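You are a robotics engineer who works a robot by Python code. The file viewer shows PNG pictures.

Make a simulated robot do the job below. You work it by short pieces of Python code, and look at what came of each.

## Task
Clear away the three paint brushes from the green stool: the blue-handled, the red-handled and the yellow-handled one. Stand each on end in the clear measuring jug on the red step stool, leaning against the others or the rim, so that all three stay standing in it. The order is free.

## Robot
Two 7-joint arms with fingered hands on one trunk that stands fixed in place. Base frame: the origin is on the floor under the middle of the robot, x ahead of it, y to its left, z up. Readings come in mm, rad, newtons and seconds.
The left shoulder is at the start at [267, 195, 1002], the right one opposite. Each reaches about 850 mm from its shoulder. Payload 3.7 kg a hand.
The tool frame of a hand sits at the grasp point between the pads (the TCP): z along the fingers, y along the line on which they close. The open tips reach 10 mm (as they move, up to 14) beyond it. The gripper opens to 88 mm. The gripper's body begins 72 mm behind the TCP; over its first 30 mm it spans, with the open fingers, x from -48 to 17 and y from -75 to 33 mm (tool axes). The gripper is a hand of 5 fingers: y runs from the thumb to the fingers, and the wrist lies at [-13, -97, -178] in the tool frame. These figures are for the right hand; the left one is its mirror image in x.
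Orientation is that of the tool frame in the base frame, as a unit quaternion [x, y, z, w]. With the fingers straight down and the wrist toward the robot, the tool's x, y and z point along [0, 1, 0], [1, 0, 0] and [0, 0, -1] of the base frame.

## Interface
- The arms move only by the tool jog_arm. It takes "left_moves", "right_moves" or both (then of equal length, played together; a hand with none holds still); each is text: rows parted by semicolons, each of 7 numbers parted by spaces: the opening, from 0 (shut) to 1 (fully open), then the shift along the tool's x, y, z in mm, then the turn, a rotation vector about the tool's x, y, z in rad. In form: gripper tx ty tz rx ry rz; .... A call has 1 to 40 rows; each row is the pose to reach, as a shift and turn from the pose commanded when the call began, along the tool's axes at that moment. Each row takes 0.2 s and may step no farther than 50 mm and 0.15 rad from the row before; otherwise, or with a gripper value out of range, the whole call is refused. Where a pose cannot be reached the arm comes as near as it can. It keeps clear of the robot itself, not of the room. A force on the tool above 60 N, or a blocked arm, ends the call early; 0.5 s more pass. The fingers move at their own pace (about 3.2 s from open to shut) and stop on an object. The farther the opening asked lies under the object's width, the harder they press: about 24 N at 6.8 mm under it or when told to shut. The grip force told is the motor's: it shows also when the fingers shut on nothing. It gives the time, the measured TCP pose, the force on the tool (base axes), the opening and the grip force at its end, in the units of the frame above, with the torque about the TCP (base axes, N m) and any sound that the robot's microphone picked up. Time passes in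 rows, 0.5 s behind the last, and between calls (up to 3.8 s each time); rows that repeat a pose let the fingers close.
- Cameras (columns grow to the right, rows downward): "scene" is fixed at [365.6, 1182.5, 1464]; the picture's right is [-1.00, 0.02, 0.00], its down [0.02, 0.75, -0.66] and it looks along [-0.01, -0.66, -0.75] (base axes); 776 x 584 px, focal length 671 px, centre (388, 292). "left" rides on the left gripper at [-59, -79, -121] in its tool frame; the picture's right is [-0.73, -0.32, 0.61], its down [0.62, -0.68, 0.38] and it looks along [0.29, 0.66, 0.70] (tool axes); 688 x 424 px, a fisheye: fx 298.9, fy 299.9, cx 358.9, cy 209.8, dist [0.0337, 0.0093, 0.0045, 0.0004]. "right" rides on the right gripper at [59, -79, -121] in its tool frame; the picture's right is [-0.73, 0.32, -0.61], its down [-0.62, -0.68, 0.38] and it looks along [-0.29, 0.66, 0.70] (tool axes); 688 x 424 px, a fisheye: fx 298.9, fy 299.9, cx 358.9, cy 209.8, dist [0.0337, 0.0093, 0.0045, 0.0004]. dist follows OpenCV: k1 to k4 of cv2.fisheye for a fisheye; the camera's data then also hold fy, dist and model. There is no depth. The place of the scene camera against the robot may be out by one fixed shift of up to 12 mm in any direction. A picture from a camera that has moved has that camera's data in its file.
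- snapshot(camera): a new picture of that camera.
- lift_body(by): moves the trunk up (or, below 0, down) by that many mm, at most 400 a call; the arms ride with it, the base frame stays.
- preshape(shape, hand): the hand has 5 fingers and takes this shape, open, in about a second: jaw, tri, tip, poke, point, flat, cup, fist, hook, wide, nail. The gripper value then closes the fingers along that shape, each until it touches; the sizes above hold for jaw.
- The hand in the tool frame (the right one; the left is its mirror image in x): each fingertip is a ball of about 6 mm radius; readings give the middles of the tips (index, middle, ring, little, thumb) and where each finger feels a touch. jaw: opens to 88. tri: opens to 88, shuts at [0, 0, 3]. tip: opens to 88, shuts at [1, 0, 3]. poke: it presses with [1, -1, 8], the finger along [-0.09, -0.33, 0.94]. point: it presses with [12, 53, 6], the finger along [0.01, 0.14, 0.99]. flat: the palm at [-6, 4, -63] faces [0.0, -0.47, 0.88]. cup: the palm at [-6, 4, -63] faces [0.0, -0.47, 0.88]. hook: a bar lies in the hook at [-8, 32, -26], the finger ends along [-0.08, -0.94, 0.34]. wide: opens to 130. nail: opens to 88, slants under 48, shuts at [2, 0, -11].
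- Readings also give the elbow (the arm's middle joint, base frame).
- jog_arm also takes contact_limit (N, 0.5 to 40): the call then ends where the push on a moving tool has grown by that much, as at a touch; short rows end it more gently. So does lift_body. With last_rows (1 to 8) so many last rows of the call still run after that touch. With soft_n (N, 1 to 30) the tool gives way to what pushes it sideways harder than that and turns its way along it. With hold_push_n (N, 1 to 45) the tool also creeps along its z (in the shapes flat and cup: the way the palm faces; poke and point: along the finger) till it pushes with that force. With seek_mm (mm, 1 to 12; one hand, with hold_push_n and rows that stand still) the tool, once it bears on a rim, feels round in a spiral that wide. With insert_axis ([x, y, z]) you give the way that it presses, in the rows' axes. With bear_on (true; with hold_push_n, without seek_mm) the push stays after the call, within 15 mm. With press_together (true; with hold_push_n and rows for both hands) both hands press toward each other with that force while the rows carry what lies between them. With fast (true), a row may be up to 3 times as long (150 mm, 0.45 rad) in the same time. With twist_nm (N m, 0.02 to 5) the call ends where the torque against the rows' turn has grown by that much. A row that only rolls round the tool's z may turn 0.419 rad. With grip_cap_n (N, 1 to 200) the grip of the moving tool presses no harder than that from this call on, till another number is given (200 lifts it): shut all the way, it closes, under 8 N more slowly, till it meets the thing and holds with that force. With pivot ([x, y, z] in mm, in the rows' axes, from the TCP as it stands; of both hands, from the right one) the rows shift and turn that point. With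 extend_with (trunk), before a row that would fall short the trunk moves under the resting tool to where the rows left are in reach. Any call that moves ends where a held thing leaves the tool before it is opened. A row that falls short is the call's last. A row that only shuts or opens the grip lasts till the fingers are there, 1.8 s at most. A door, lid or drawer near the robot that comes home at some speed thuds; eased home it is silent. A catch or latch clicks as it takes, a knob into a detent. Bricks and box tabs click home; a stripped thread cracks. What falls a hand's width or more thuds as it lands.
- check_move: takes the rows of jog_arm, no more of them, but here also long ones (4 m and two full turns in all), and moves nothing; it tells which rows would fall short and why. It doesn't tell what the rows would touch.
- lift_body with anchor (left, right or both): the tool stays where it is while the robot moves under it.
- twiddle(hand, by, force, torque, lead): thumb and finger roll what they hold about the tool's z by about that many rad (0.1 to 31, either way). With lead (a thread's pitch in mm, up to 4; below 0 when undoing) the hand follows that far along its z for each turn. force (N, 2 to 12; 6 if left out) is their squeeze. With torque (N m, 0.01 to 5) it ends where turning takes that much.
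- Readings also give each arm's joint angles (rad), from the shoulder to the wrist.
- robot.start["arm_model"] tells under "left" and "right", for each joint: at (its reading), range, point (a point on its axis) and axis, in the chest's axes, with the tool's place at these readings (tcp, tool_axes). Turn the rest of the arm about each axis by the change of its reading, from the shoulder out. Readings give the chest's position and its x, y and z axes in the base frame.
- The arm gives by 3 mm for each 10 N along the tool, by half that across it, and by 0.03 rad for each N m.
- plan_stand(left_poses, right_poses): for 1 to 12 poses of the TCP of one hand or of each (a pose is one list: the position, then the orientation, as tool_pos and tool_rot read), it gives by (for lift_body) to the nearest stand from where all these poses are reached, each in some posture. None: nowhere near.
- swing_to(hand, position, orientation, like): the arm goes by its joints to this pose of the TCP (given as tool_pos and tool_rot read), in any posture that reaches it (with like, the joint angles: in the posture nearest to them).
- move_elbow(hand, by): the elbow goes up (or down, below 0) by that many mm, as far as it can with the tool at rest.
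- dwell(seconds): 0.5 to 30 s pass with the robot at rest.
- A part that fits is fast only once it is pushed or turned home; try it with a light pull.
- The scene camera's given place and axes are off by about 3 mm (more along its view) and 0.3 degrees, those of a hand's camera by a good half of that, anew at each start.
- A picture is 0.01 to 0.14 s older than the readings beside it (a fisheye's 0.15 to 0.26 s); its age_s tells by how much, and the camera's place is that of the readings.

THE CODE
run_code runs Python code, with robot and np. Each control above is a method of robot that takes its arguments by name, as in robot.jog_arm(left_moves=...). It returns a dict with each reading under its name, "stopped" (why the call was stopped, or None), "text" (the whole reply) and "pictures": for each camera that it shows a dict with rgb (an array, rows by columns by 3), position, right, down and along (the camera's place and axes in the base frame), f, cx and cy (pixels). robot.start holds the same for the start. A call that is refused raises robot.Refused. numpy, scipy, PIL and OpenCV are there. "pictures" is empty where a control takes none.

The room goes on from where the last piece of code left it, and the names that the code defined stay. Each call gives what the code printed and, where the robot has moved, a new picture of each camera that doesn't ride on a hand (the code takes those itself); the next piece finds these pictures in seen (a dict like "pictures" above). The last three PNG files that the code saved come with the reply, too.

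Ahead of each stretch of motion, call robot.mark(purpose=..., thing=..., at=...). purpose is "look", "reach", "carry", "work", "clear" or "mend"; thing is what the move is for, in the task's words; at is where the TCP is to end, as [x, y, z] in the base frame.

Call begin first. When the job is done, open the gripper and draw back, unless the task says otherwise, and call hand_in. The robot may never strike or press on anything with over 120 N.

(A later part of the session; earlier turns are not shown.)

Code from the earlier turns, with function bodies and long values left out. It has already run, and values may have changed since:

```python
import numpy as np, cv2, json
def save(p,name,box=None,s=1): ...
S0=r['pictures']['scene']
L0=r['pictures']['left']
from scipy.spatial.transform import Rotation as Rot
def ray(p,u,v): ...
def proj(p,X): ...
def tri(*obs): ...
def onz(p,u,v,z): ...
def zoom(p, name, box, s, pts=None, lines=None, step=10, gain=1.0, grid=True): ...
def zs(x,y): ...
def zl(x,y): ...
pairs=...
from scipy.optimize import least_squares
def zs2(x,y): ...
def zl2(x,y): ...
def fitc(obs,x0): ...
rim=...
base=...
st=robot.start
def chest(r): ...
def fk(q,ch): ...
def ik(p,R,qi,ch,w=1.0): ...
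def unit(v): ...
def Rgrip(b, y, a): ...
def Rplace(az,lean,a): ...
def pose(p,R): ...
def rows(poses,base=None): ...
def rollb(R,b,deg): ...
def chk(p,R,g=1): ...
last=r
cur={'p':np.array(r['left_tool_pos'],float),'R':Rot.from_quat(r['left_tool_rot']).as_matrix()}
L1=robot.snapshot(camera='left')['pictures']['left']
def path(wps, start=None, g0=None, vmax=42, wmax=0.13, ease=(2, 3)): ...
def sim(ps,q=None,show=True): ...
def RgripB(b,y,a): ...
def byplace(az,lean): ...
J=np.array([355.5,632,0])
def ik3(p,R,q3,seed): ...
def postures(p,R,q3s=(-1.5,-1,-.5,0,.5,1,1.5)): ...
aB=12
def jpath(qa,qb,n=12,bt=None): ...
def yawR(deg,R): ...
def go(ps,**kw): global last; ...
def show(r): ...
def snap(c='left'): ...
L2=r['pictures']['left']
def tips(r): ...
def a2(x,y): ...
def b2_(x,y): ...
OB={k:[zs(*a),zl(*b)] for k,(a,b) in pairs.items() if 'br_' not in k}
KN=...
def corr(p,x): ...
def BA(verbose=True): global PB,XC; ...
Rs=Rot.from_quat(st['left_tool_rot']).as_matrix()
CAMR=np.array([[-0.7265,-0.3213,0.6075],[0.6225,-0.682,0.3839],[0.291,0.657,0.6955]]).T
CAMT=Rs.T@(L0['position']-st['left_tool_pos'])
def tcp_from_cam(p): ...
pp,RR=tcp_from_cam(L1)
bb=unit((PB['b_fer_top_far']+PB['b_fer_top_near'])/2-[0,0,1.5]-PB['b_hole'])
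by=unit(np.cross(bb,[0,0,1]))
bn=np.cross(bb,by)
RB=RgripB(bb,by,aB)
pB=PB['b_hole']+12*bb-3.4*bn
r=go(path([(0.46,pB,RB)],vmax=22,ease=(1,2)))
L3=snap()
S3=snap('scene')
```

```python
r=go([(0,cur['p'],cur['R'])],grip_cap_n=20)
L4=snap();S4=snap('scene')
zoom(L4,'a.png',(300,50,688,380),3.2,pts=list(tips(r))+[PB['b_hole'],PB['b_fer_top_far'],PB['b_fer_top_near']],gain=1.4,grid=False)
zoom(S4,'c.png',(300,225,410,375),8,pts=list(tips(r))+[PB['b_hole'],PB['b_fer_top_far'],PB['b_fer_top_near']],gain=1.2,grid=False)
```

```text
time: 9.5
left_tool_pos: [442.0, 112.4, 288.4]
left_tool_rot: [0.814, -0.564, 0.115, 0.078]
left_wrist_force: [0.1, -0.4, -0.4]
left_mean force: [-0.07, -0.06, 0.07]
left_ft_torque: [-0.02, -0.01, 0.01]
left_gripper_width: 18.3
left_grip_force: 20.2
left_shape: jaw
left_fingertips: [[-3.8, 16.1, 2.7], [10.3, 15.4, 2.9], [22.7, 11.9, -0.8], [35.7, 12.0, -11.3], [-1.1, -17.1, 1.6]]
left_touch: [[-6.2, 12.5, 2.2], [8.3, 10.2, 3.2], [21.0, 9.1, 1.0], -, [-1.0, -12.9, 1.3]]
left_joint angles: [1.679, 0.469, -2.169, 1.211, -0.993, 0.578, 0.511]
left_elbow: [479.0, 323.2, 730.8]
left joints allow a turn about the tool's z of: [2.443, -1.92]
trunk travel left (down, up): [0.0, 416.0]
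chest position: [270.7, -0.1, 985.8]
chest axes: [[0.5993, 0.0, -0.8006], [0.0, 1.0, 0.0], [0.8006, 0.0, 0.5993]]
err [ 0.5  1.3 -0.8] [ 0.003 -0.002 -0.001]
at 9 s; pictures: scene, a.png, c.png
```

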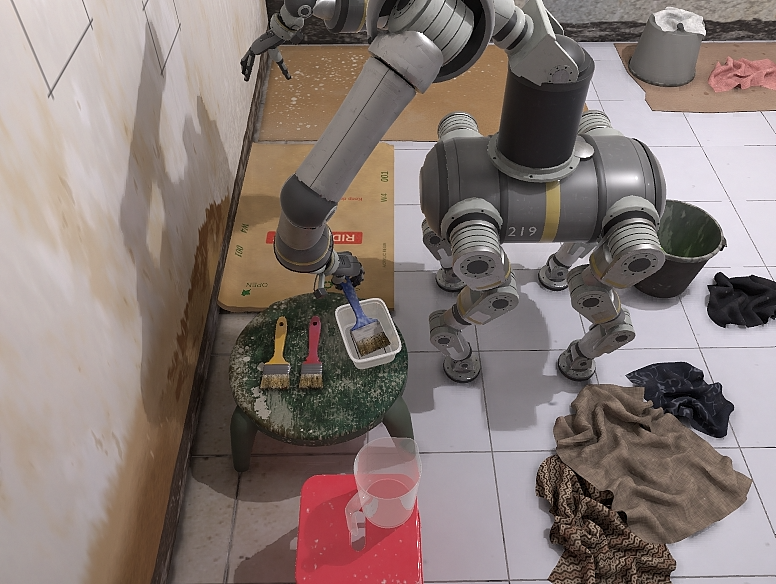

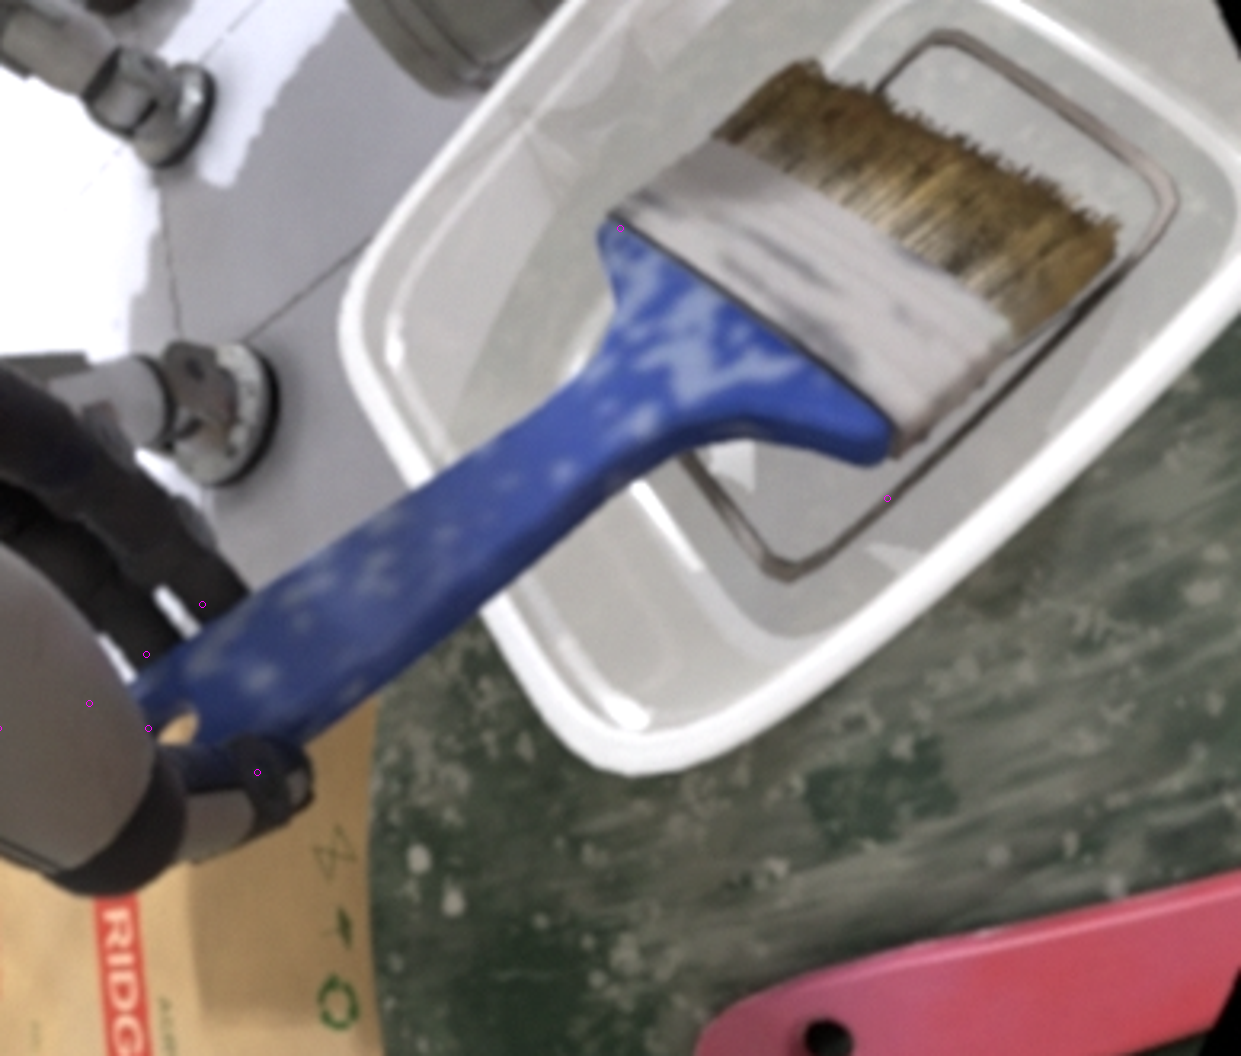

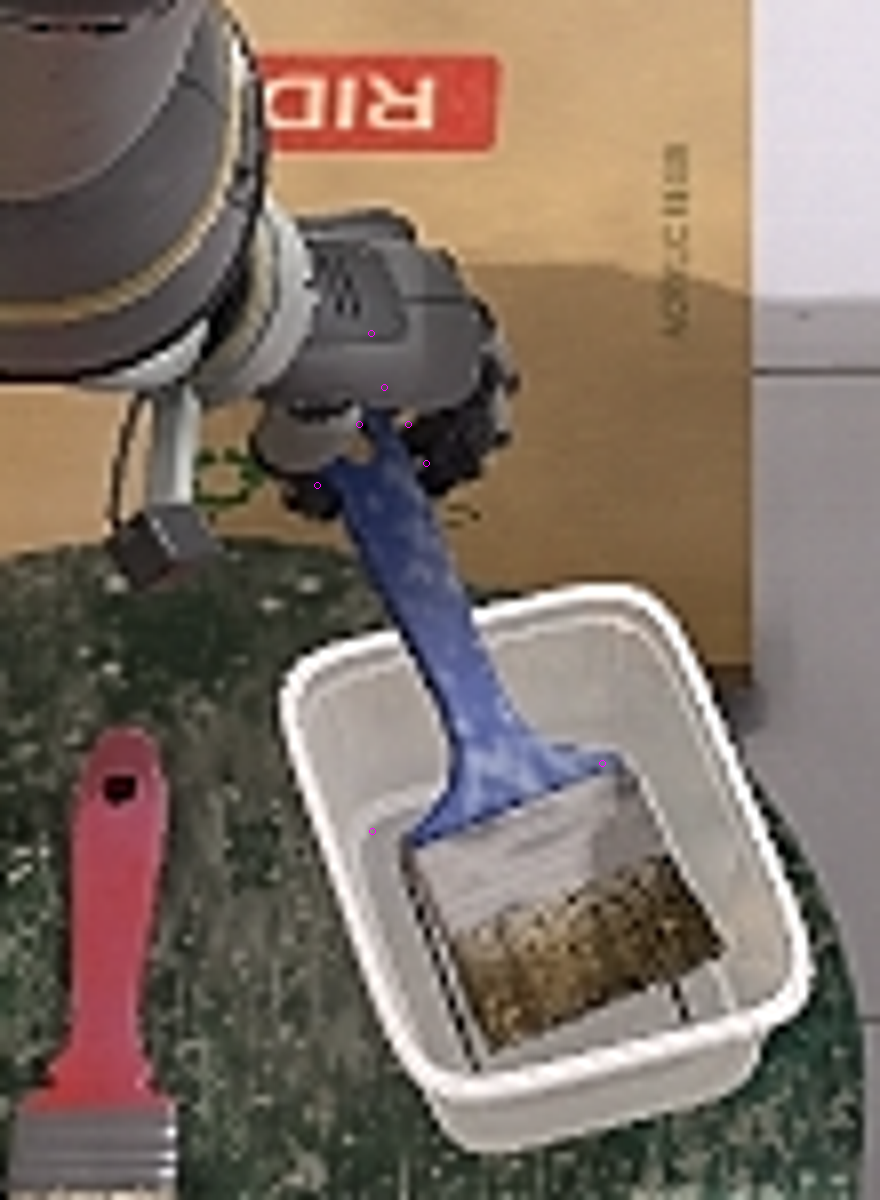

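```python
robot.mark(purpose='carry',thing='blue-handled paint brush',at=[378,662,403])
ps=path([(0,pB+[3,0,60],RgripB(*byplace(-69,59)[:2],aB)),(0,pB+[10,45,165],RgripB(*byplace(-62,38)[:2],aB))],vmax=30,ease=(3,2))
bt=RB.T@(bb*172)
for g,p,R in ps: print(p.round(),(p+R@bt).round())
r=go(ps)
L5=snap();S5=snap('scene')
zoom(L5,'a.png',(300,50,688,380),3.2,pts=list(tips(r)),gain=1.4,grid=False)
zoom(S5,'c.png',(300,200,410,350),8,pts=list(tips(r)),gain=1.2,grid=False)
```

```text
[442. 111. 296.] [388. 253. 215.]
[442. 111. 310.] [389. 252. 227.]
[443. 111. 330.] [390. 251. 245.]
[445. 111. 357.] [392. 248. 267.]
[447. 117. 384.] [394. 247. 285.]
[448. 127. 409.] [396. 248. 299.]
[450. 141. 432.] [398. 249. 309.]
[451. 151. 447.] [400. 250. 316.]
[451. 156. 454.] [402. 250. 319.]
time: 11.7
left_tool_pos: [451.8, 158.4, 453.2]
left_tool_rot: [0.806, -0.484, 0.294, 0.172]
left_wrist_force: [0.6, -0.2, -0.4]
left_ft_torque: [-0.01, 0.02, -0.03]
left_gripper_width: 17.3
left_grip_force: 20.2
left_shape: jaw
left_fingertips: [[-3.8, 16.1, 2.7], [10.3, 15.4, 2.9], [22.7, 11.9, -0.8], [35.7, 12.0, -11.3], [0.5, -17.4, 2.0]]
left_touch: [[-5.0, 12.0, 3.7], [9.0, 11.6, 3.2], [21.4, 8.6, 1.0], -, [-0.3, -13.9, 2.4]]
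left_joint angles: [1.712, 1.082, -1.929, 1.841, -0.904, 0.541, 0.147]
left_elbow: [403.9, 477.2, 835.0]
left joints allow a turn about the tool's z of: [1.745, -2.443]
trunk travel left (down, up): [0.0, 416.0]
chest position: [270.7, -0.1, 985.8]
chest axes: [[0.5991, 0.0, -0.8007], [0.0, 1.0, 0.0], [0.8007, 0.0, 0.5991]]
err [ 0.3  2.3 -1. ] [ 0.006 -0.005  0.003]
at 12 s; pictures: scene, a.png, c.png
```

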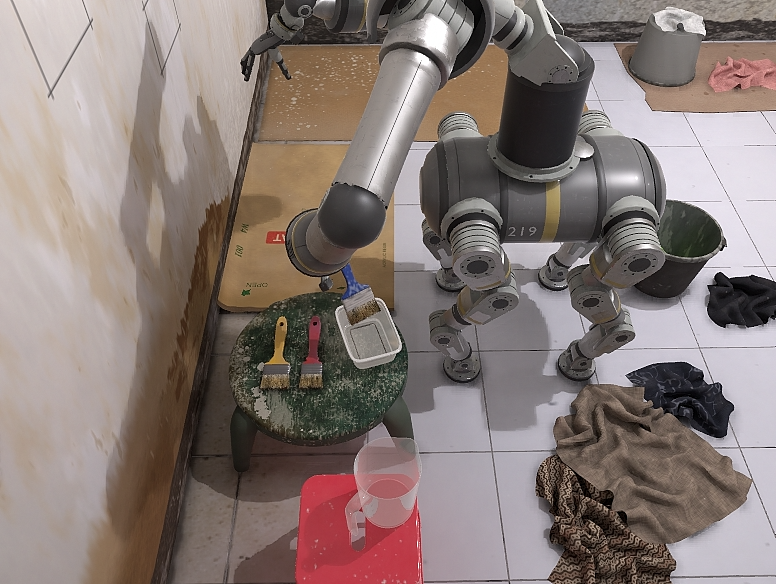

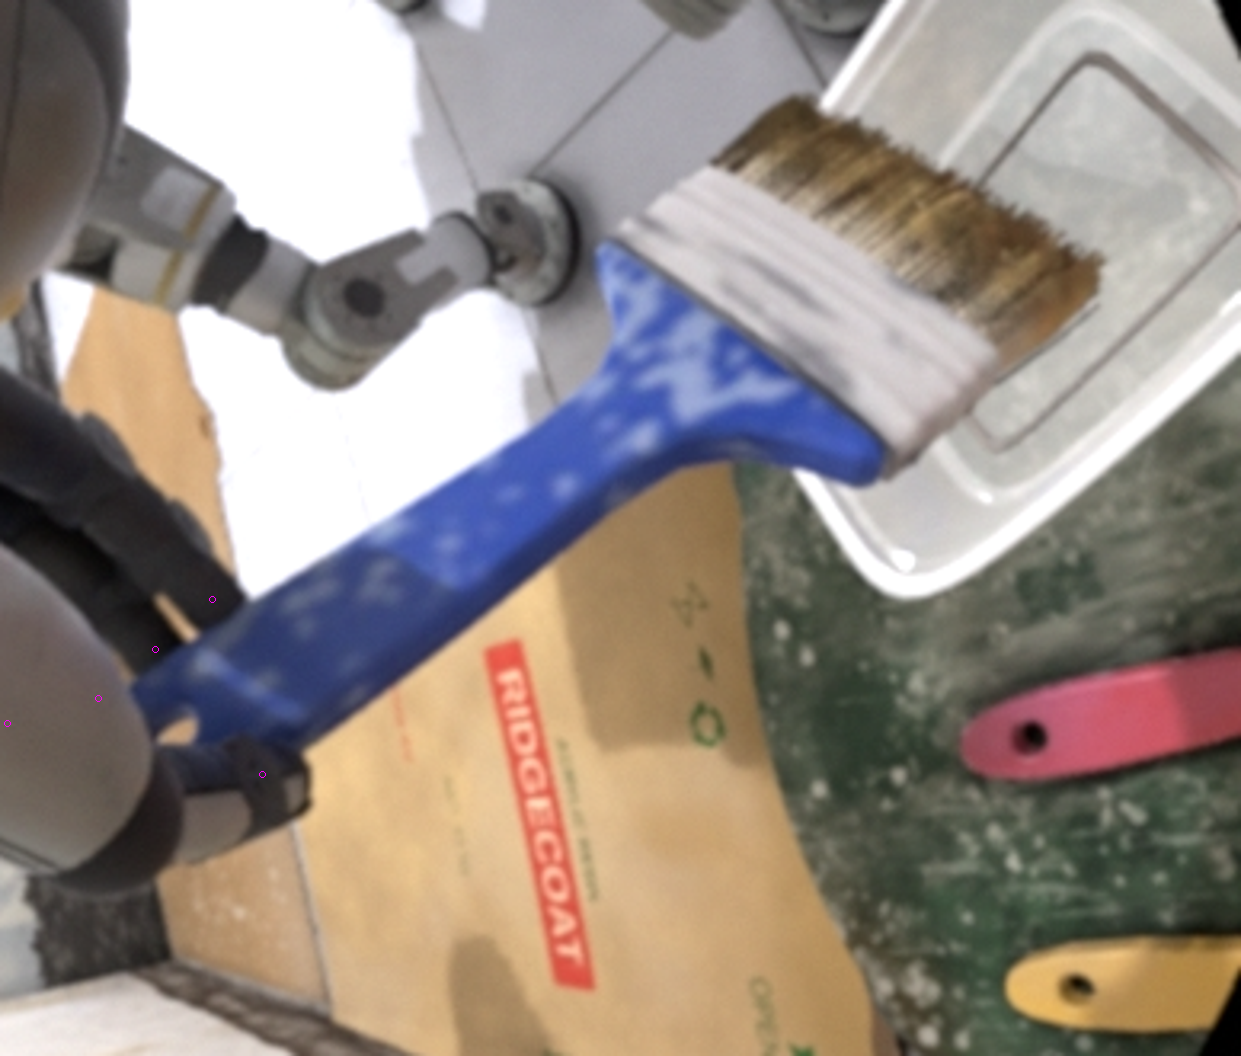

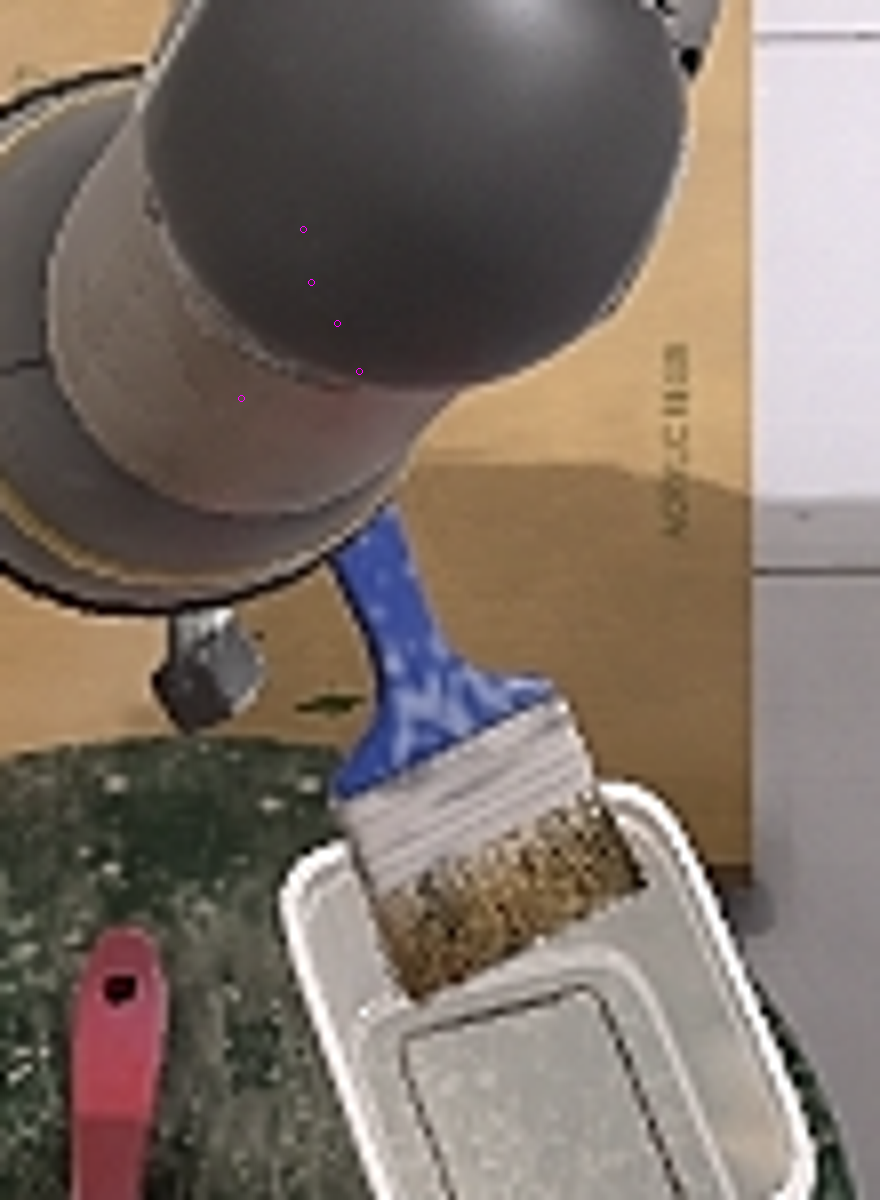

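```python
def a5(x,y): return (L5,300+x/3.2,50+y/3.2)
def c5(x,y): return (S5,300+x/8,200+y/8)
OB['r_hole'].append(a5(1033,736));OB['y_hole'].append(a5(1079,985));OB['spot4'].append(a5(782,629));OB['spot5'].append(a5(806,656));OB['recyc'].append(a5(707,724))
OB['b_hole'].append((L3,300+171/3.5,100+615/3.5))
BA(False)
for k in ('r_hole','y_hole','b_hole','spot4','spot5','spot6'): print(k,PB[k].round(1),[np.round(proj(corr(p,XC),PB[k])[0]-[u,v],1).tolist() for p,u,v in OB[k]])
def tric(*obs): return tri(*[(corr(p,XC),u,v) for p,u,v in obs])
CAMT=np.array([-59,-79,-120.7])
pp,RR=tcp_from_cam(L5);print(pp)
H={}
for k,a,c in [('fn',(608,236),(560,698)),('ff',(888,462),(337,808)),('bn',(803,95),(645,885)),('bf',(1103,260),(418,1000))]:
    X,e=tric(a5(*a),c5(*c));H[k]=RR.T@(X-pp);print(k,H[k].round(1),e)
endT=(H['bn']+H['bf'])/2;print(endT,unit(endT-[0,0,2.5]),unit(H['bf']-H['bn']),unit(H['ff']-H['fn']))
for az in (40,55):
    print('az',az)
    q=np.array([1.27,0.23,-1.5,0.64,2.6,0.64,-1.27]);RY=Rgrip([0,1,0],[1,0,0],12);pY=np.array([602,172,209.])
    p3=path([(0,pY+[-5,5,70],Rplace(-90,82,12)),(0,[540,280,420],Rplace(-60,45,12)),(0,[440,470,570],Rplace(0,12,12)),(0,J+[0,0,590],Rplace(az,3,12))],start=dict(p=pY,R=RY));print(len(p3));q=sim(p3[1::2]+p3[-1:],q)
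    p4=path([(0,J+15*byplace(az,0)[2]+[0,0,410],Rplace(az,10,12))],start=dict(p=p3[-1][1],R=p3[-1][2]));q=sim(p4[1::2],q)
```

```text
[-1.2919e+00  2.6409e+00  1.2231e+00  3.0000e-03 -2.9000e-03 -9.0000e-04
 -1.8798e+00  1.1784e+00 -1.9528e+00  6.0000e-04 -1.4000e-03 -3.1000e-03] rms 0.6771722678143688
r_hole [523.  169.9 214.5] [[0.1, -0.0], [-0.9, 0.4], [-0.5, 0.9], [0.2, -1.2]]
y_hole [603.1 168.9 213.4] [[-0.1, -0.0], [-0.1, -0.1], [0.0, -0.1]]
b_hole [446.2  99.1 293. ] [[0.1, 0.2], [0.2, 0.2], [0.2, 0.1], [-0.3, 0.0]]
spot4 [470.2  76.5 199.4] [[-0.1, -0.2], [-0.5, 0.4], [0.8, -0.8]]
spot5 [482.1  86.3 202.4] [[-0.4, -0.2], [-0.8, 0.2], [1.0, -0.9]]
spot6 [529.8 113.7 203.9] [[-0.0, -0.0], [-0.1, -0.0], [-0.1, 0.2]]
[453.6365246  158.11843243 453.30930211]
fn [-101.5   42.6   25.9] [1.2, 1.2]
ff [-107.5  -25.7   34.6] [0.5, 0.5]
bn [-159.9   49.4   40.2] [0.0, 0.0]
bf [-164.7  -24.7   36.7] [0.0, 0.0]
[-162.33556518   12.35834633   38.45202404] [-0.97365707  0.07412295  0.21563323] [-0.06460971 -0.99679341 -0.04720685] [-0.08727065 -0.9882431   0.12553651]
az 40
26
[600. 174. 250.] [ 1.28  0.44 -1.5   1.04  2.73  0.73 -1.38] 0.0 el [393. 309. 676.] wr [503. 162. 428.]
[588. 190. 320.] [ 1.25  0.73 -1.44  1.46  2.76  0.71 -1.29] 0.0 el [372. 393. 716.] wr [488. 211. 496.]
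[572. 219. 361.] [ 1.14  0.9  -1.32  1.63  2.67  0.64 -1.03] 0.0 el [338. 436. 746.] wr [463. 258. 527.]
[554. 253. 394.] [ 0.97  1.03 -1.18  1.74  2.49  0.6  -0.67] 0.0 el [303. 465. 774.] wr [431. 299. 548.]
[533. 292. 433.] [ 0.8   1.16 -1.09  1.83  2.22  0.68 -0.2 ] 0.0 el [277. 489. 811.] wr [388. 334. 569.]
[514. 329. 473.] [ 0.67  1.26 -1.07  1.91  2.05  0.9   0.15] 0.0 el [265. 503. 842.] wr [347. 352. 586.]
[495. 365. 508.] [ 0.57  1.32 -1.06  1.96  2.02  1.14  0.38] 0.0 el [259. 511. 863.] wr [314. 359. 600.]
[475. 403. 539.] [ 0.49  1.37 -1.06  2.01  2.07  1.37  0.57] 0.0 el [257. 515. 879.] wr [291. 362. 613.]
[452. 448. 563.] [ 0.43  1.41 -1.05  2.05  2.19  1.56  0.75] 0.0 el [259. 519. 894.] wr [276. 368. 626.]
[423. 503. 577.] [ 0.39  1.47 -1.05  2.05  2.39  1.67  0.95] 0.0 el [265. 523. 910.] wr [269. 384. 635.]
[393. 560. 586.] [ 0.38  1.5  -1.03  2.    2.61  1.73  1.13] 0.0 el [270. 525. 919.] wr [271. 406. 634.]
[367. 610. 590.] [ 0.38  1.51 -1.01  1.92  2.82  1.72  1.26] 0.0 el [272. 525. 922.] wr [279. 431. 628.]
[356. 632. 590.] [-0.05  1.47 -0.53  1.88  2.86  1.69  1.25] 0.0 el [257. 524. 921.] wr [284. 445. 624.]
[356. 632. 590.] [-0.05  1.47 -0.52  1.88  2.86  1.69  1.25] 0.0 el [257. 524. 921.] wr [284. 445. 624.]
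[358. 634. 550.] [ 0.09  1.31 -0.56  1.75  2.77  1.6   1.12] 0.0 el [225. 513. 884.] wr [287. 448. 589.]
[363. 638. 470.] [ 0.33  1.07 -0.65  1.44  2.65  1.42  1.  ] 0.0 el [204. 479. 812.] wr [294. 454. 518.]
[366. 641. 420.] [ 0.47  0.94 -0.7   1.2   2.59  1.29  0.98] 0.0 el [209. 451. 769.] wr [298. 458. 474.]
az 55
28
[600. 174. 250.] [ 1.28  0.44 -1.5   1.04  2.73  0.73 -1.38] 0.0 el [393. 310. 676.] wr [503. 162. 428.]
[588. 191. 321.] [ 1.25  0.73 -1.44  1.46  2.76  0.71 -1.29] 0.0 el [372. 394. 717.] wr [488. 211. 496.]
[572. 220. 361.] [ 1.14  0.9  -1.32  1.63  2.67  0.64 -1.03] 0.0 el [338. 437. 746.] wr [463. 258. 527.]
[554. 253. 394.] [ 0.97  1.03 -1.17  1.74  2.49  0.6  -0.67] 0.0 el [302. 465. 775.] wr [430. 300. 548.]
[533. 293. 434.] [ 0.8   1.16 -1.09  1.83  2.21  0.69 -0.19] 0.0 el [276. 489. 812.] wr [388. 334. 569.]
[513. 331. 473.] [ 0.67  1.26 -1.07  1.9   2.04  0.91  0.17] 0.0 el [264. 503. 843.] wr [345. 354. 585.]
[493. 368. 508.] [ 0.57  1.32 -1.07  1.95  2.    1.15  0.41] 0.0 el [259. 511. 864.] wr [311. 363. 598.]
[473. 407. 540.] [ 0.49  1.37 -1.06  2.    2.05  1.38  0.6 ] 0.0 el [257. 515. 879.] wr [287. 366. 611.]
[450. 451. 564.] [ 0.43  1.41 -1.06  2.04  2.18  1.56  0.77] 0.0 el [259. 519. 895.] wr [274. 370. 625.]
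[425. 498. 576.] [ 0.4   1.47 -1.04  2.07  2.4   1.66  0.92] 0.0 el [266. 523. 910.] wr [274. 378. 637.]
[402. 543. 583.] [ 0.4   1.49 -1.01  2.06  2.64  1.73  1.05] 0.0 el [270. 524. 916.] wr [283. 388. 640.]
[381. 583. 588.] [ 0.23  1.48 -0.77  2.01  2.86  1.76  1.13] 0.0 el [266. 524. 916.] wr [302. 402. 635.]
[363. 617. 590.] [-0.19  1.24 -0.1   1.94  2.86  1.73  0.93] 0.0 el [197. 509. 895.] wr [324. 422. 628.]
[356. 632. 590.] [-0.16  1.15 -0.02  1.89  2.86  1.73  0.86] 0.0 el [176. 499. 881.] wr [334. 433. 624.]
[356. 632. 590.] [-0.16  1.15 -0.02  1.89  2.86  1.73  0.86] 0.0 el [176. 499. 881.] wr [334. 433. 624.]
[357. 635. 550.] [ 0.02  1.07 -0.15  1.76  2.81  1.65  0.81] 0.0 el [171. 484. 845.] wr [337. 437. 589.]
[361. 640. 470.] [ 0.3   0.9  -0.31  1.45  2.71  1.48  0.75] 0.0 el [179. 449. 780.] wr [342. 444. 518.]
[364. 644. 420.] [ 0.45  0.8  -0.39  1.21  2.66  1.35  0.75] 0.0 el [197. 424. 743.] wr [345. 449. 474.]
at 12 s; pictures: none, as the robot has not moved
```

```python
L5b=snap();print(L5b['position'],L5['position'])
zoom(L5b,'b.png',(490,220,688,400),6,pts=[PB[k] for k in ('r_hole','y_hole','spot4','spot5','spot6','recyc','spot1')],gain=1.5)
def brushframe(bT,wT):
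    b=unit(bT);w=unit(wT-np.dot(wT,b)*b);return np.stack([b,w,np.cross(b,w)],1)
def toolpose(FT,endT,end,az,lean):
    b,y,h=byplace(az,lean);R=np.stack([b,y,np.cross(b,y)],1)@FT.T
    return np.array(end)-R@endT,R
FT=brushframe(endT-[0,0,2.5],np.array([-0.075,-0.995,0.03]))
AZ=56;h=byplace(AZ,0)[2];J=np.array([355.8,631.5,0])
w1=toolpose(FT,endT,[425,345,365],-25,18);w2=toolpose(FT,endT,[410,510,408],22,7);w3=toolpose(FT,endT,J+8*h+[0,0,405],AZ,5)
ps=path([(0,*w1),(0,*w2),(0,*w3)],vmax=40,wmax=0.13)
print(len(ps));q=sim(ps[1::2]+ps[-1:])
w4=toolpose(FT,endT,J+9*h+[0,0,236],AZ,10);sim([(0,*w4)],q)
t=robot.check_move(left_moves=rows(ps+[(0,*w4)]))['text'];print(t)
if t.startswith('every row'):
    robot.mark(purpose='carry',thing='blue-handled paint brush',at=[float(v) for v in w4[0]])
    r=go(ps)
```

```text
[465.3 303.3 508.8] [465.3 303.3 508.8]
20
[458. 184. 467.] [ 1.61  1.19 -1.82  1.86 -0.75  0.53 -0.05] 0.0 el [372. 493. 849.] wr [472. 330. 607.]
[466. 240. 493.] [ 1.4   1.37 -1.64  1.86 -0.29  0.55 -0.54] 0.0 el [325. 515. 882.] wr [434. 395. 620.]
[469. 299. 516.] [ 1.28  1.49 -1.61  1.83  0.21  0.67 -1.01] 0.0 el [302. 524. 915.] wr [392. 449. 629.]
[467. 360. 537.] [ 1.22  1.57 -1.66  1.78  0.58  0.85 -1.26] 0.0 el [289. 527. 939.] wr [350. 491. 639.]
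[457. 416. 556.] [ 1.18  1.62 -1.74  1.76  0.87  1.03 -1.43] 0.0 el [281. 529. 956.] wr [306. 515. 648.]
[441. 470. 570.] [ 1.14  1.64 -1.82  1.73  1.11  1.21 -1.51] 0.0 el [277. 529. 962.] wr [266. 530. 654.]
[424. 526. 574.] [ 1.1   1.62 -1.87  1.68  1.35  1.37 -1.51] 0.0 el [276. 529. 958.] wr [237. 541. 652.]
[401. 582. 574.] [ 1.07  1.6  -1.92  1.62  1.58  1.48 -1.45] 0.0 el [276. 528. 949.] wr [215. 551. 648.]
[378. 629. 573.] [ 1.06  1.58 -1.94  1.58  1.8   1.52 -1.39] 0.0 el [275. 528. 944.] wr [202. 558. 645.]
[367. 648. 572.] [ 1.05  1.57 -1.94  1.56  1.89  1.52 -1.35] 0.0 el [275. 528. 942.] wr [199. 561. 644.]
[367. 648. 572.] [ 1.05  1.57 -1.94  1.56  1.89  1.52 -1.35] 0.0 el [275. 528. 942.] wr [199. 561. 644.]
[376. 661. 401.] [ 0.92  1.   -1.89  0.71  1.99  1.35 -1.02] 0.0 el [271. 459. 766.] wr [212. 579. 488.]
every row is in reach
left fingertips at the last pose, as now bent (base frame): [[390.0, 655.0, 395.0], [393.0, 659.0, 408.0], [392.0, 662.0, 422.0], [390.0, 657.0, 438.0], [363.0, 673.0, 402.0]]
time: 16.2
left_tool_pos: [367.0, 649.6, 571.0]
left_tool_rot: [0.719, 0.361, 0.509, -0.306]
left_wrist_force: [-0.2, -1.1, -0.9]
left_ft_torque: [0.0, -0.03, 0.0]
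left_gripper_width: 17.4
left_grip_force: 20.0
left_shape: jaw
left_fingertips: [[-5.4, 15.1, 2.8], [8.5, 15.1, 2.5], [23.6, 13.0, 1.4], [35.7, 12.0, -11.3], [0.6, -18.7, 1.0]]
left_touch: [[-4.0, 11.9, 2.8], [8.1, 10.6, 2.8], [21.9, 10.0, 1.5], -, [0.7, -13.6, 1.8]]
left_joint angles: [0.756, 1.569, -1.649, 1.553, 1.887, 1.518, -1.349]
left_elbow: [273.6, 527.6, 940.8]
left joints allow a turn about the tool's z of: [1.396, -3.84]
trunk travel left (down, up): [0.0, 416.0]
chest position: [270.7, -0.1, 985.8]
chest axes: [[0.5991, 0.0, -0.8007], [0.0, 1.0, 0.0], [0.8007, 0.0, 0.5991]]
err [-0.1  1.4 -0.8] [ 0.003 -0.005 -0.   ]
at 16 s; pictures: scene, b.png
```

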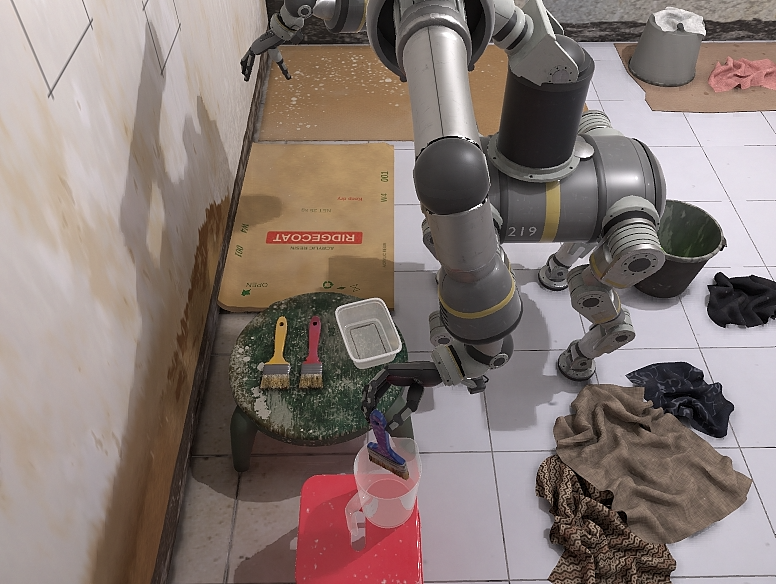

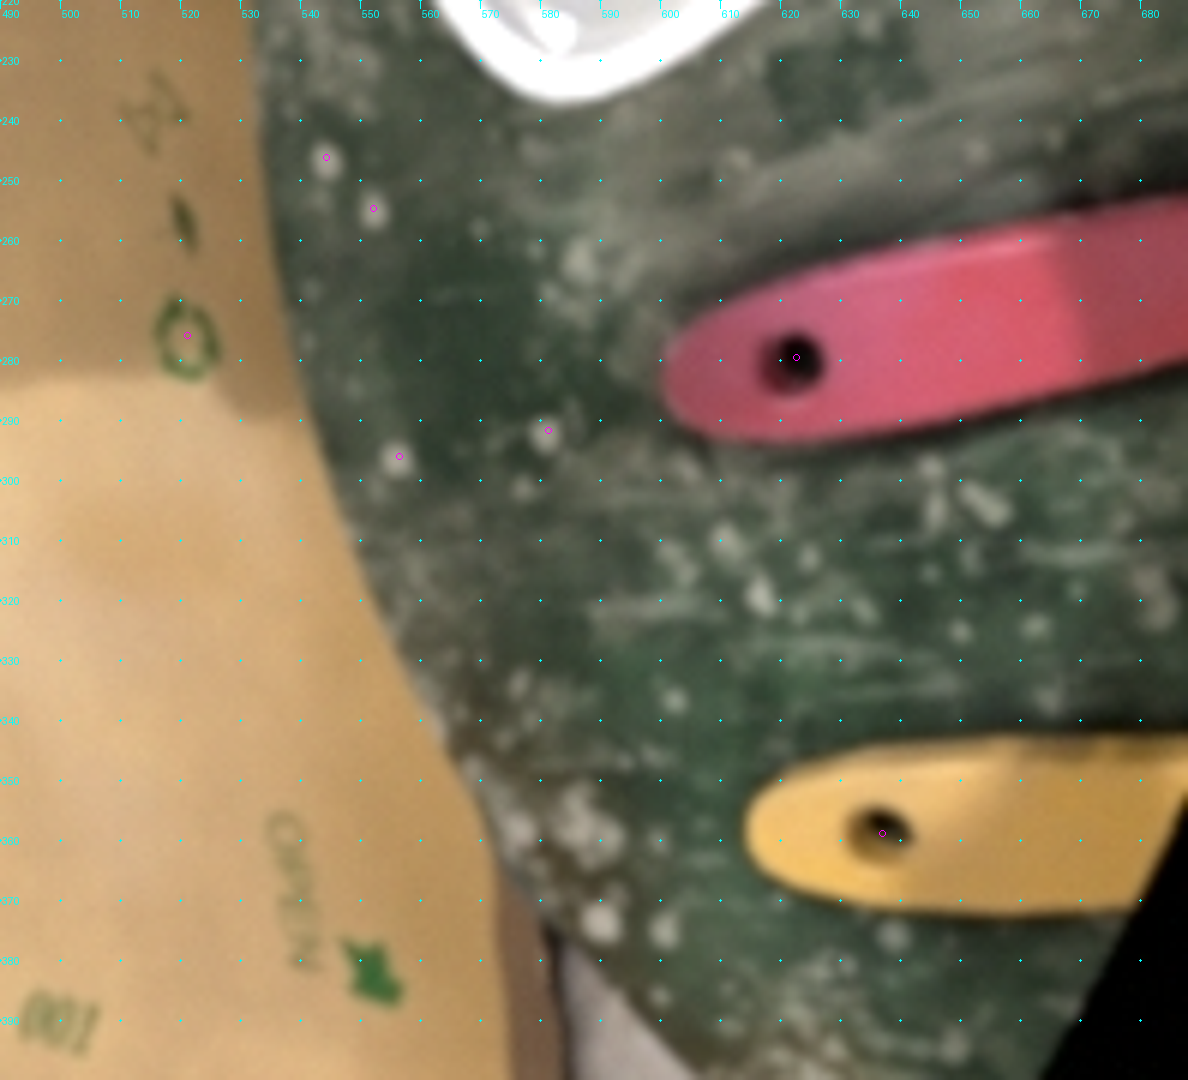

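```python
L6=snap();S6=snap('scene')
def circ(c,r,z): t=np.linspace(0,2*np.pi,60);return np.stack([c[0]+r*np.cos(t),c[1]+r*np.sin(t),z+0*t],1)
pp,RR=tcp_from_cam(L6)
pts=[pp+RR@v for v in H.values()];ln=[circ(J,59,379),circ(J,49.5,233)]
zoom(L6,'a.png',(340,0,688,330),3.4,pts=pts,lines=ln,gain=1.2,step=20)
zoom(S6,'c.png',(330,350,460,550),6,pts=pts,lines=ln,gain=1.2)
```

```text
at 16 s; pictures: a.png, c.png
```

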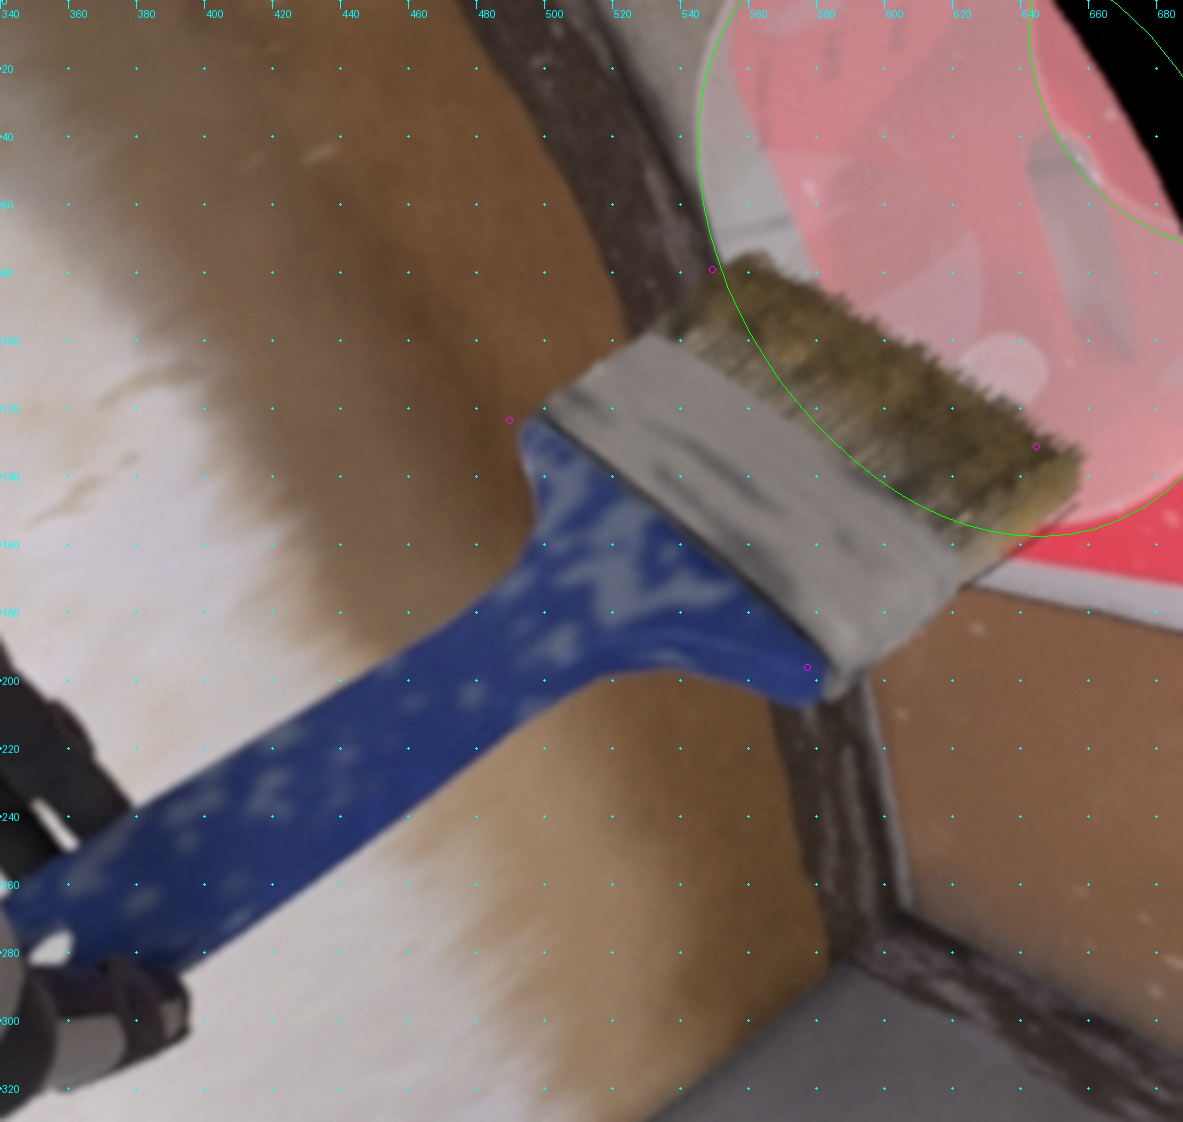

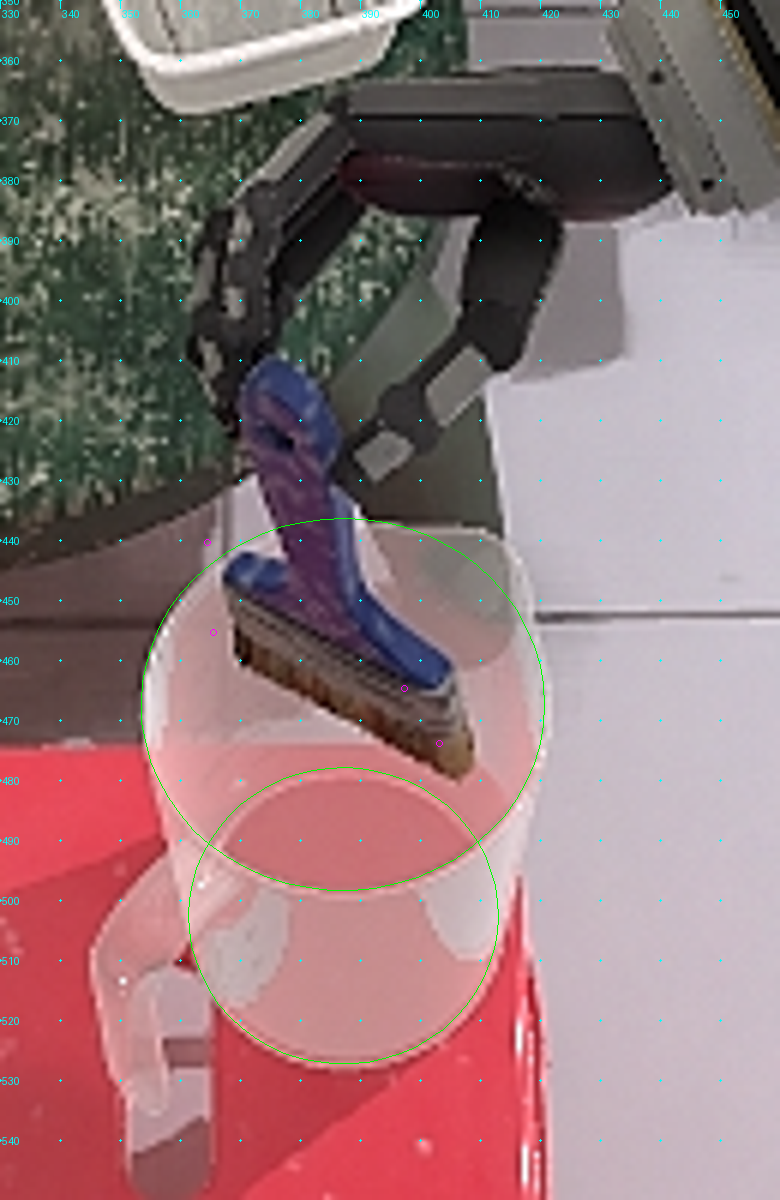

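```python
def a6(x,y): return (L6,340+x/3.4,y/3.4)
def c6(x,y): return (S6,330+x/6,350+y/6)
for XX in (np.zeros(12),XC):
    cc=lambda L:[(corr(p,XX),u,v) for p,u,v in L]
    print(fitc(cc(rim+[a6(*q) for q in [(697,130),(705,60),(730,5),(700,200),(1080,523),(1130,505),(1183,470)]]),[360,600,380,55]))
    print(fitc(cc(base+[a6(*q) for q in [(1036,20),(1045,85),(1080,152),(1120,197),(1183,234)]]),[360,600,230,45]))
    for k,a,c in [('fn',(532,412),(228,585)),('ff',(832,685),(448,695)),('bn',(757,250),(243,657)),('bf',(1083,462),(468,773)),('hole',(52,947),(280,432))]:
        X,e=tri(*cc([a6(*a),c6(*c)]));H[k]=RR.T@(X-pp);print(k,X.round(1),H[k].round(1),e)
print(pp,cur['p'])
```

```text
(array([355.3, 631.6, 378.6,  59.4]), array([-0.7, -1.7, -1.7, -1.6,  1.1,  0.8,  0.9,  0.7,  1.4,  1.4, -1.2,
        0.7,  1.2,  0.2, -0.1, -0.5,  0.1,  0.7,  1.6,  1.6,  1.4, -2.4,
       -2.3, -1.5]))
(array([356. , 630.7, 228.5,  49.5]), array([ 0.3, -1.7,  0.3, -0.1,  0.6, -0.7,  0.2,  0.4, -1.5, -1.3, -0.6,
        1.9,  3.9, -1. ,  0.8,  1.6, -0.3, -0.5, -0.6, -1.2, -0.5,  0.3]))
fn [390.  630.3 455.1] [-107.7   37.8   29.8] [4.9, 4.9]
ff [330.1 670.5 460.7] [-107.5  -34.6   30. ] [2.7, 2.7]
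bn [385.9 622.8 392.6] [-169.6   43.3   40.3] [2.1, 2.1]
bf [322.2 664.  398.4] [-169.9  -32.9   39.3] [1.5, 1.5]
hole [372.8 656.8 578.4] [11.3 -0.4  5.7] [2.8, 2.8]
(array([355.7, 631.4, 381.5,  59.6]), array([ 0.5, -0.3, -0.6, -0.9, -0.5, -0.9, -0.7, -0.4,  0.9,  1.5, -0.5,
        0.5,  1.7,  1.4,  1.6,  1.2,  1.6, -0.8,  0.7,  1.4, -0.7, -3.2,
       -2.5, -1. ]))
(array([355.7, 630.2, 231.6,  49. ]), array([ 1.4,  0.7,  0.1, -1.2,  0.6,  0.5, -0.9, -1.3,  0.5, -1.4, -1.2,
        0.9,  3. , -0.3,  2.1,  2.8,  1.3, -0.7, -1.4, -2.5, -1.9, -1. ]))
fn [391.4 629.5 456.1] [-106.6   39.3   29.6] [4.3, 4.3]
ff [330.7 670.  461.8] [-106.4  -33.9   29.6] [1.6, 1.6]
bn [387.2 621.5 392.8] [-169.4   45.    39.9] [1.2, 1.2]
bf [322.7 663.1 399.1] [-169.3  -32.    38.7] [0.2, 0.2]
hole [374.1 657.3 581.3] [14.5  0.2  5.9] [2.4, 2.4]
[367.68772328 649.61204866 569.31932674] [367.12601014 648.16268865 571.84291298]
at 16 s; pictures: none, as the robot has not moved
```

```python
endT=np.array([-168,6,39.5]);J=np.array([355.6,631,0])
FT=brushframe(endT-[12,0,1],np.array([-0.02,-1,0.0]))
w4=toolpose(FT,endT,J+8*h+[0,0,320],AZ,7);w5=toolpose(FT,endT,J+9*h+[0,0,245],AZ,10)
r=go(path([(0,*w4),(0,*w5)],vmax=28,ease=(2,3)))
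print()
ps=[(0,w5[0]-[0,0,1.5*i],w5[1]) for i in range(1,12)]
r=go(ps,contact_limit=2.0)
L7=snap();S7=snap('scene')
pp,RR=tcp_from_cam(L7);print(pp+RR@endT)
pts=[pp+RR@v for v in H.values()]
zoom(L7,'a.png',(240,0,688,424),2.6,pts=pts,lines=ln,gain=1.2,grid=False)
zoom(S7,'c.png',(330,400,460,550),7,pts=pts,lines=ln,gain=1.2,grid=False)
```

```text
time: 18.4
left_tool_pos: [374.8, 661.6, 415.6]
left_tool_rot: [0.737, 0.377, 0.491, -0.273]
left_wrist_force: [-0.4, 0.5, -0.2]
left_ft_torque: [0.03, 0.03, 0.0]
left_gripper_width: 17.0
left_grip_force: 20.4
left_shape: jaw
left_fingertips: [[-5.6, 15.2, 3.2], [9.2, 14.6, 4.5], [24.0, 12.2, 0.8], [35.7, 12.0, -11.3], [-0.5, -18.3, 1.9]]
left_touch: [[-4.9, 12.2, 2.7], [8.2, 11.4, 3.7], [21.8, 9.2, -0.1], -, [-0.6, -14.0, 3.3]]
left_joint angles: [0.775, 1.044, -1.583, 0.756, 1.803, 1.335, -1.031]
left_elbow: [253.8, 466.6, 779.1]
left joints allow a turn about the tool's z of: [1.396, -0.524]
trunk travel left (down, up): [0.0, 416.0]
chest position: [270.7, -0.1, 985.8]
chest axes: [[0.5992, 0.0, -0.8006], [0.0, 1.0, 0.0], [0.8006, 0.0, 0.5992]]
err [-0.4  0.9 -0. ] [ 0.006 -0.003 -0.   ]

time: 20.1
left_tool_pos: [375.6, 661.8, 410.5]
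left_tool_rot: [0.736, 0.378, 0.491, -0.272]
left_wrist_force: [0.3, 0.4, 0.2]
left_ft_torque: [0.03, 0.01, 0.01]
left_gripper_width: 17.0
left_grip_force: 20.2
left_shape: jaw
left_fingertips: [[-5.6, 15.2, 3.2], [9.2, 14.6, 4.5], [24.4, 13.4, -0.3], [35.7, 12.0, -11.3], [-0.4, -18.5, 2.7]]
left_touch: [[-4.7, 12.1, 2.9], [7.9, 10.9, 3.4], [21.9, 8.7, -0.5], -, [-0.1, -13.6, 2.7]]
left_joint angles: [0.777, 1.007, -1.58, 0.693, 1.794, 1.325, -1.005]
left_elbow: [249.7, 459.5, 767.5]
left joints allow a turn about the tool's z of: [1.396, -0.349]
trunk travel left (down, up): [0.0, 416.0]
chest position: [270.7, -0.1, 985.8]
chest axes: [[0.5991, 0.0, -0.8006], [0.0, 1.0, 0.0], [0.8006, 0.0, 0.5991]]
stopped in row 6 (left hand): the force on the tool changed by as much as was asked; the commanded pose now lies on the row's line, as far along as the tool got
err [ 0.4  1.1 11.4] [ 0.004 -0.005  0.001]
[362.42111346 641.93568101 237.43264223]
at 20 s; pictures: scene, a.png, c.png
```

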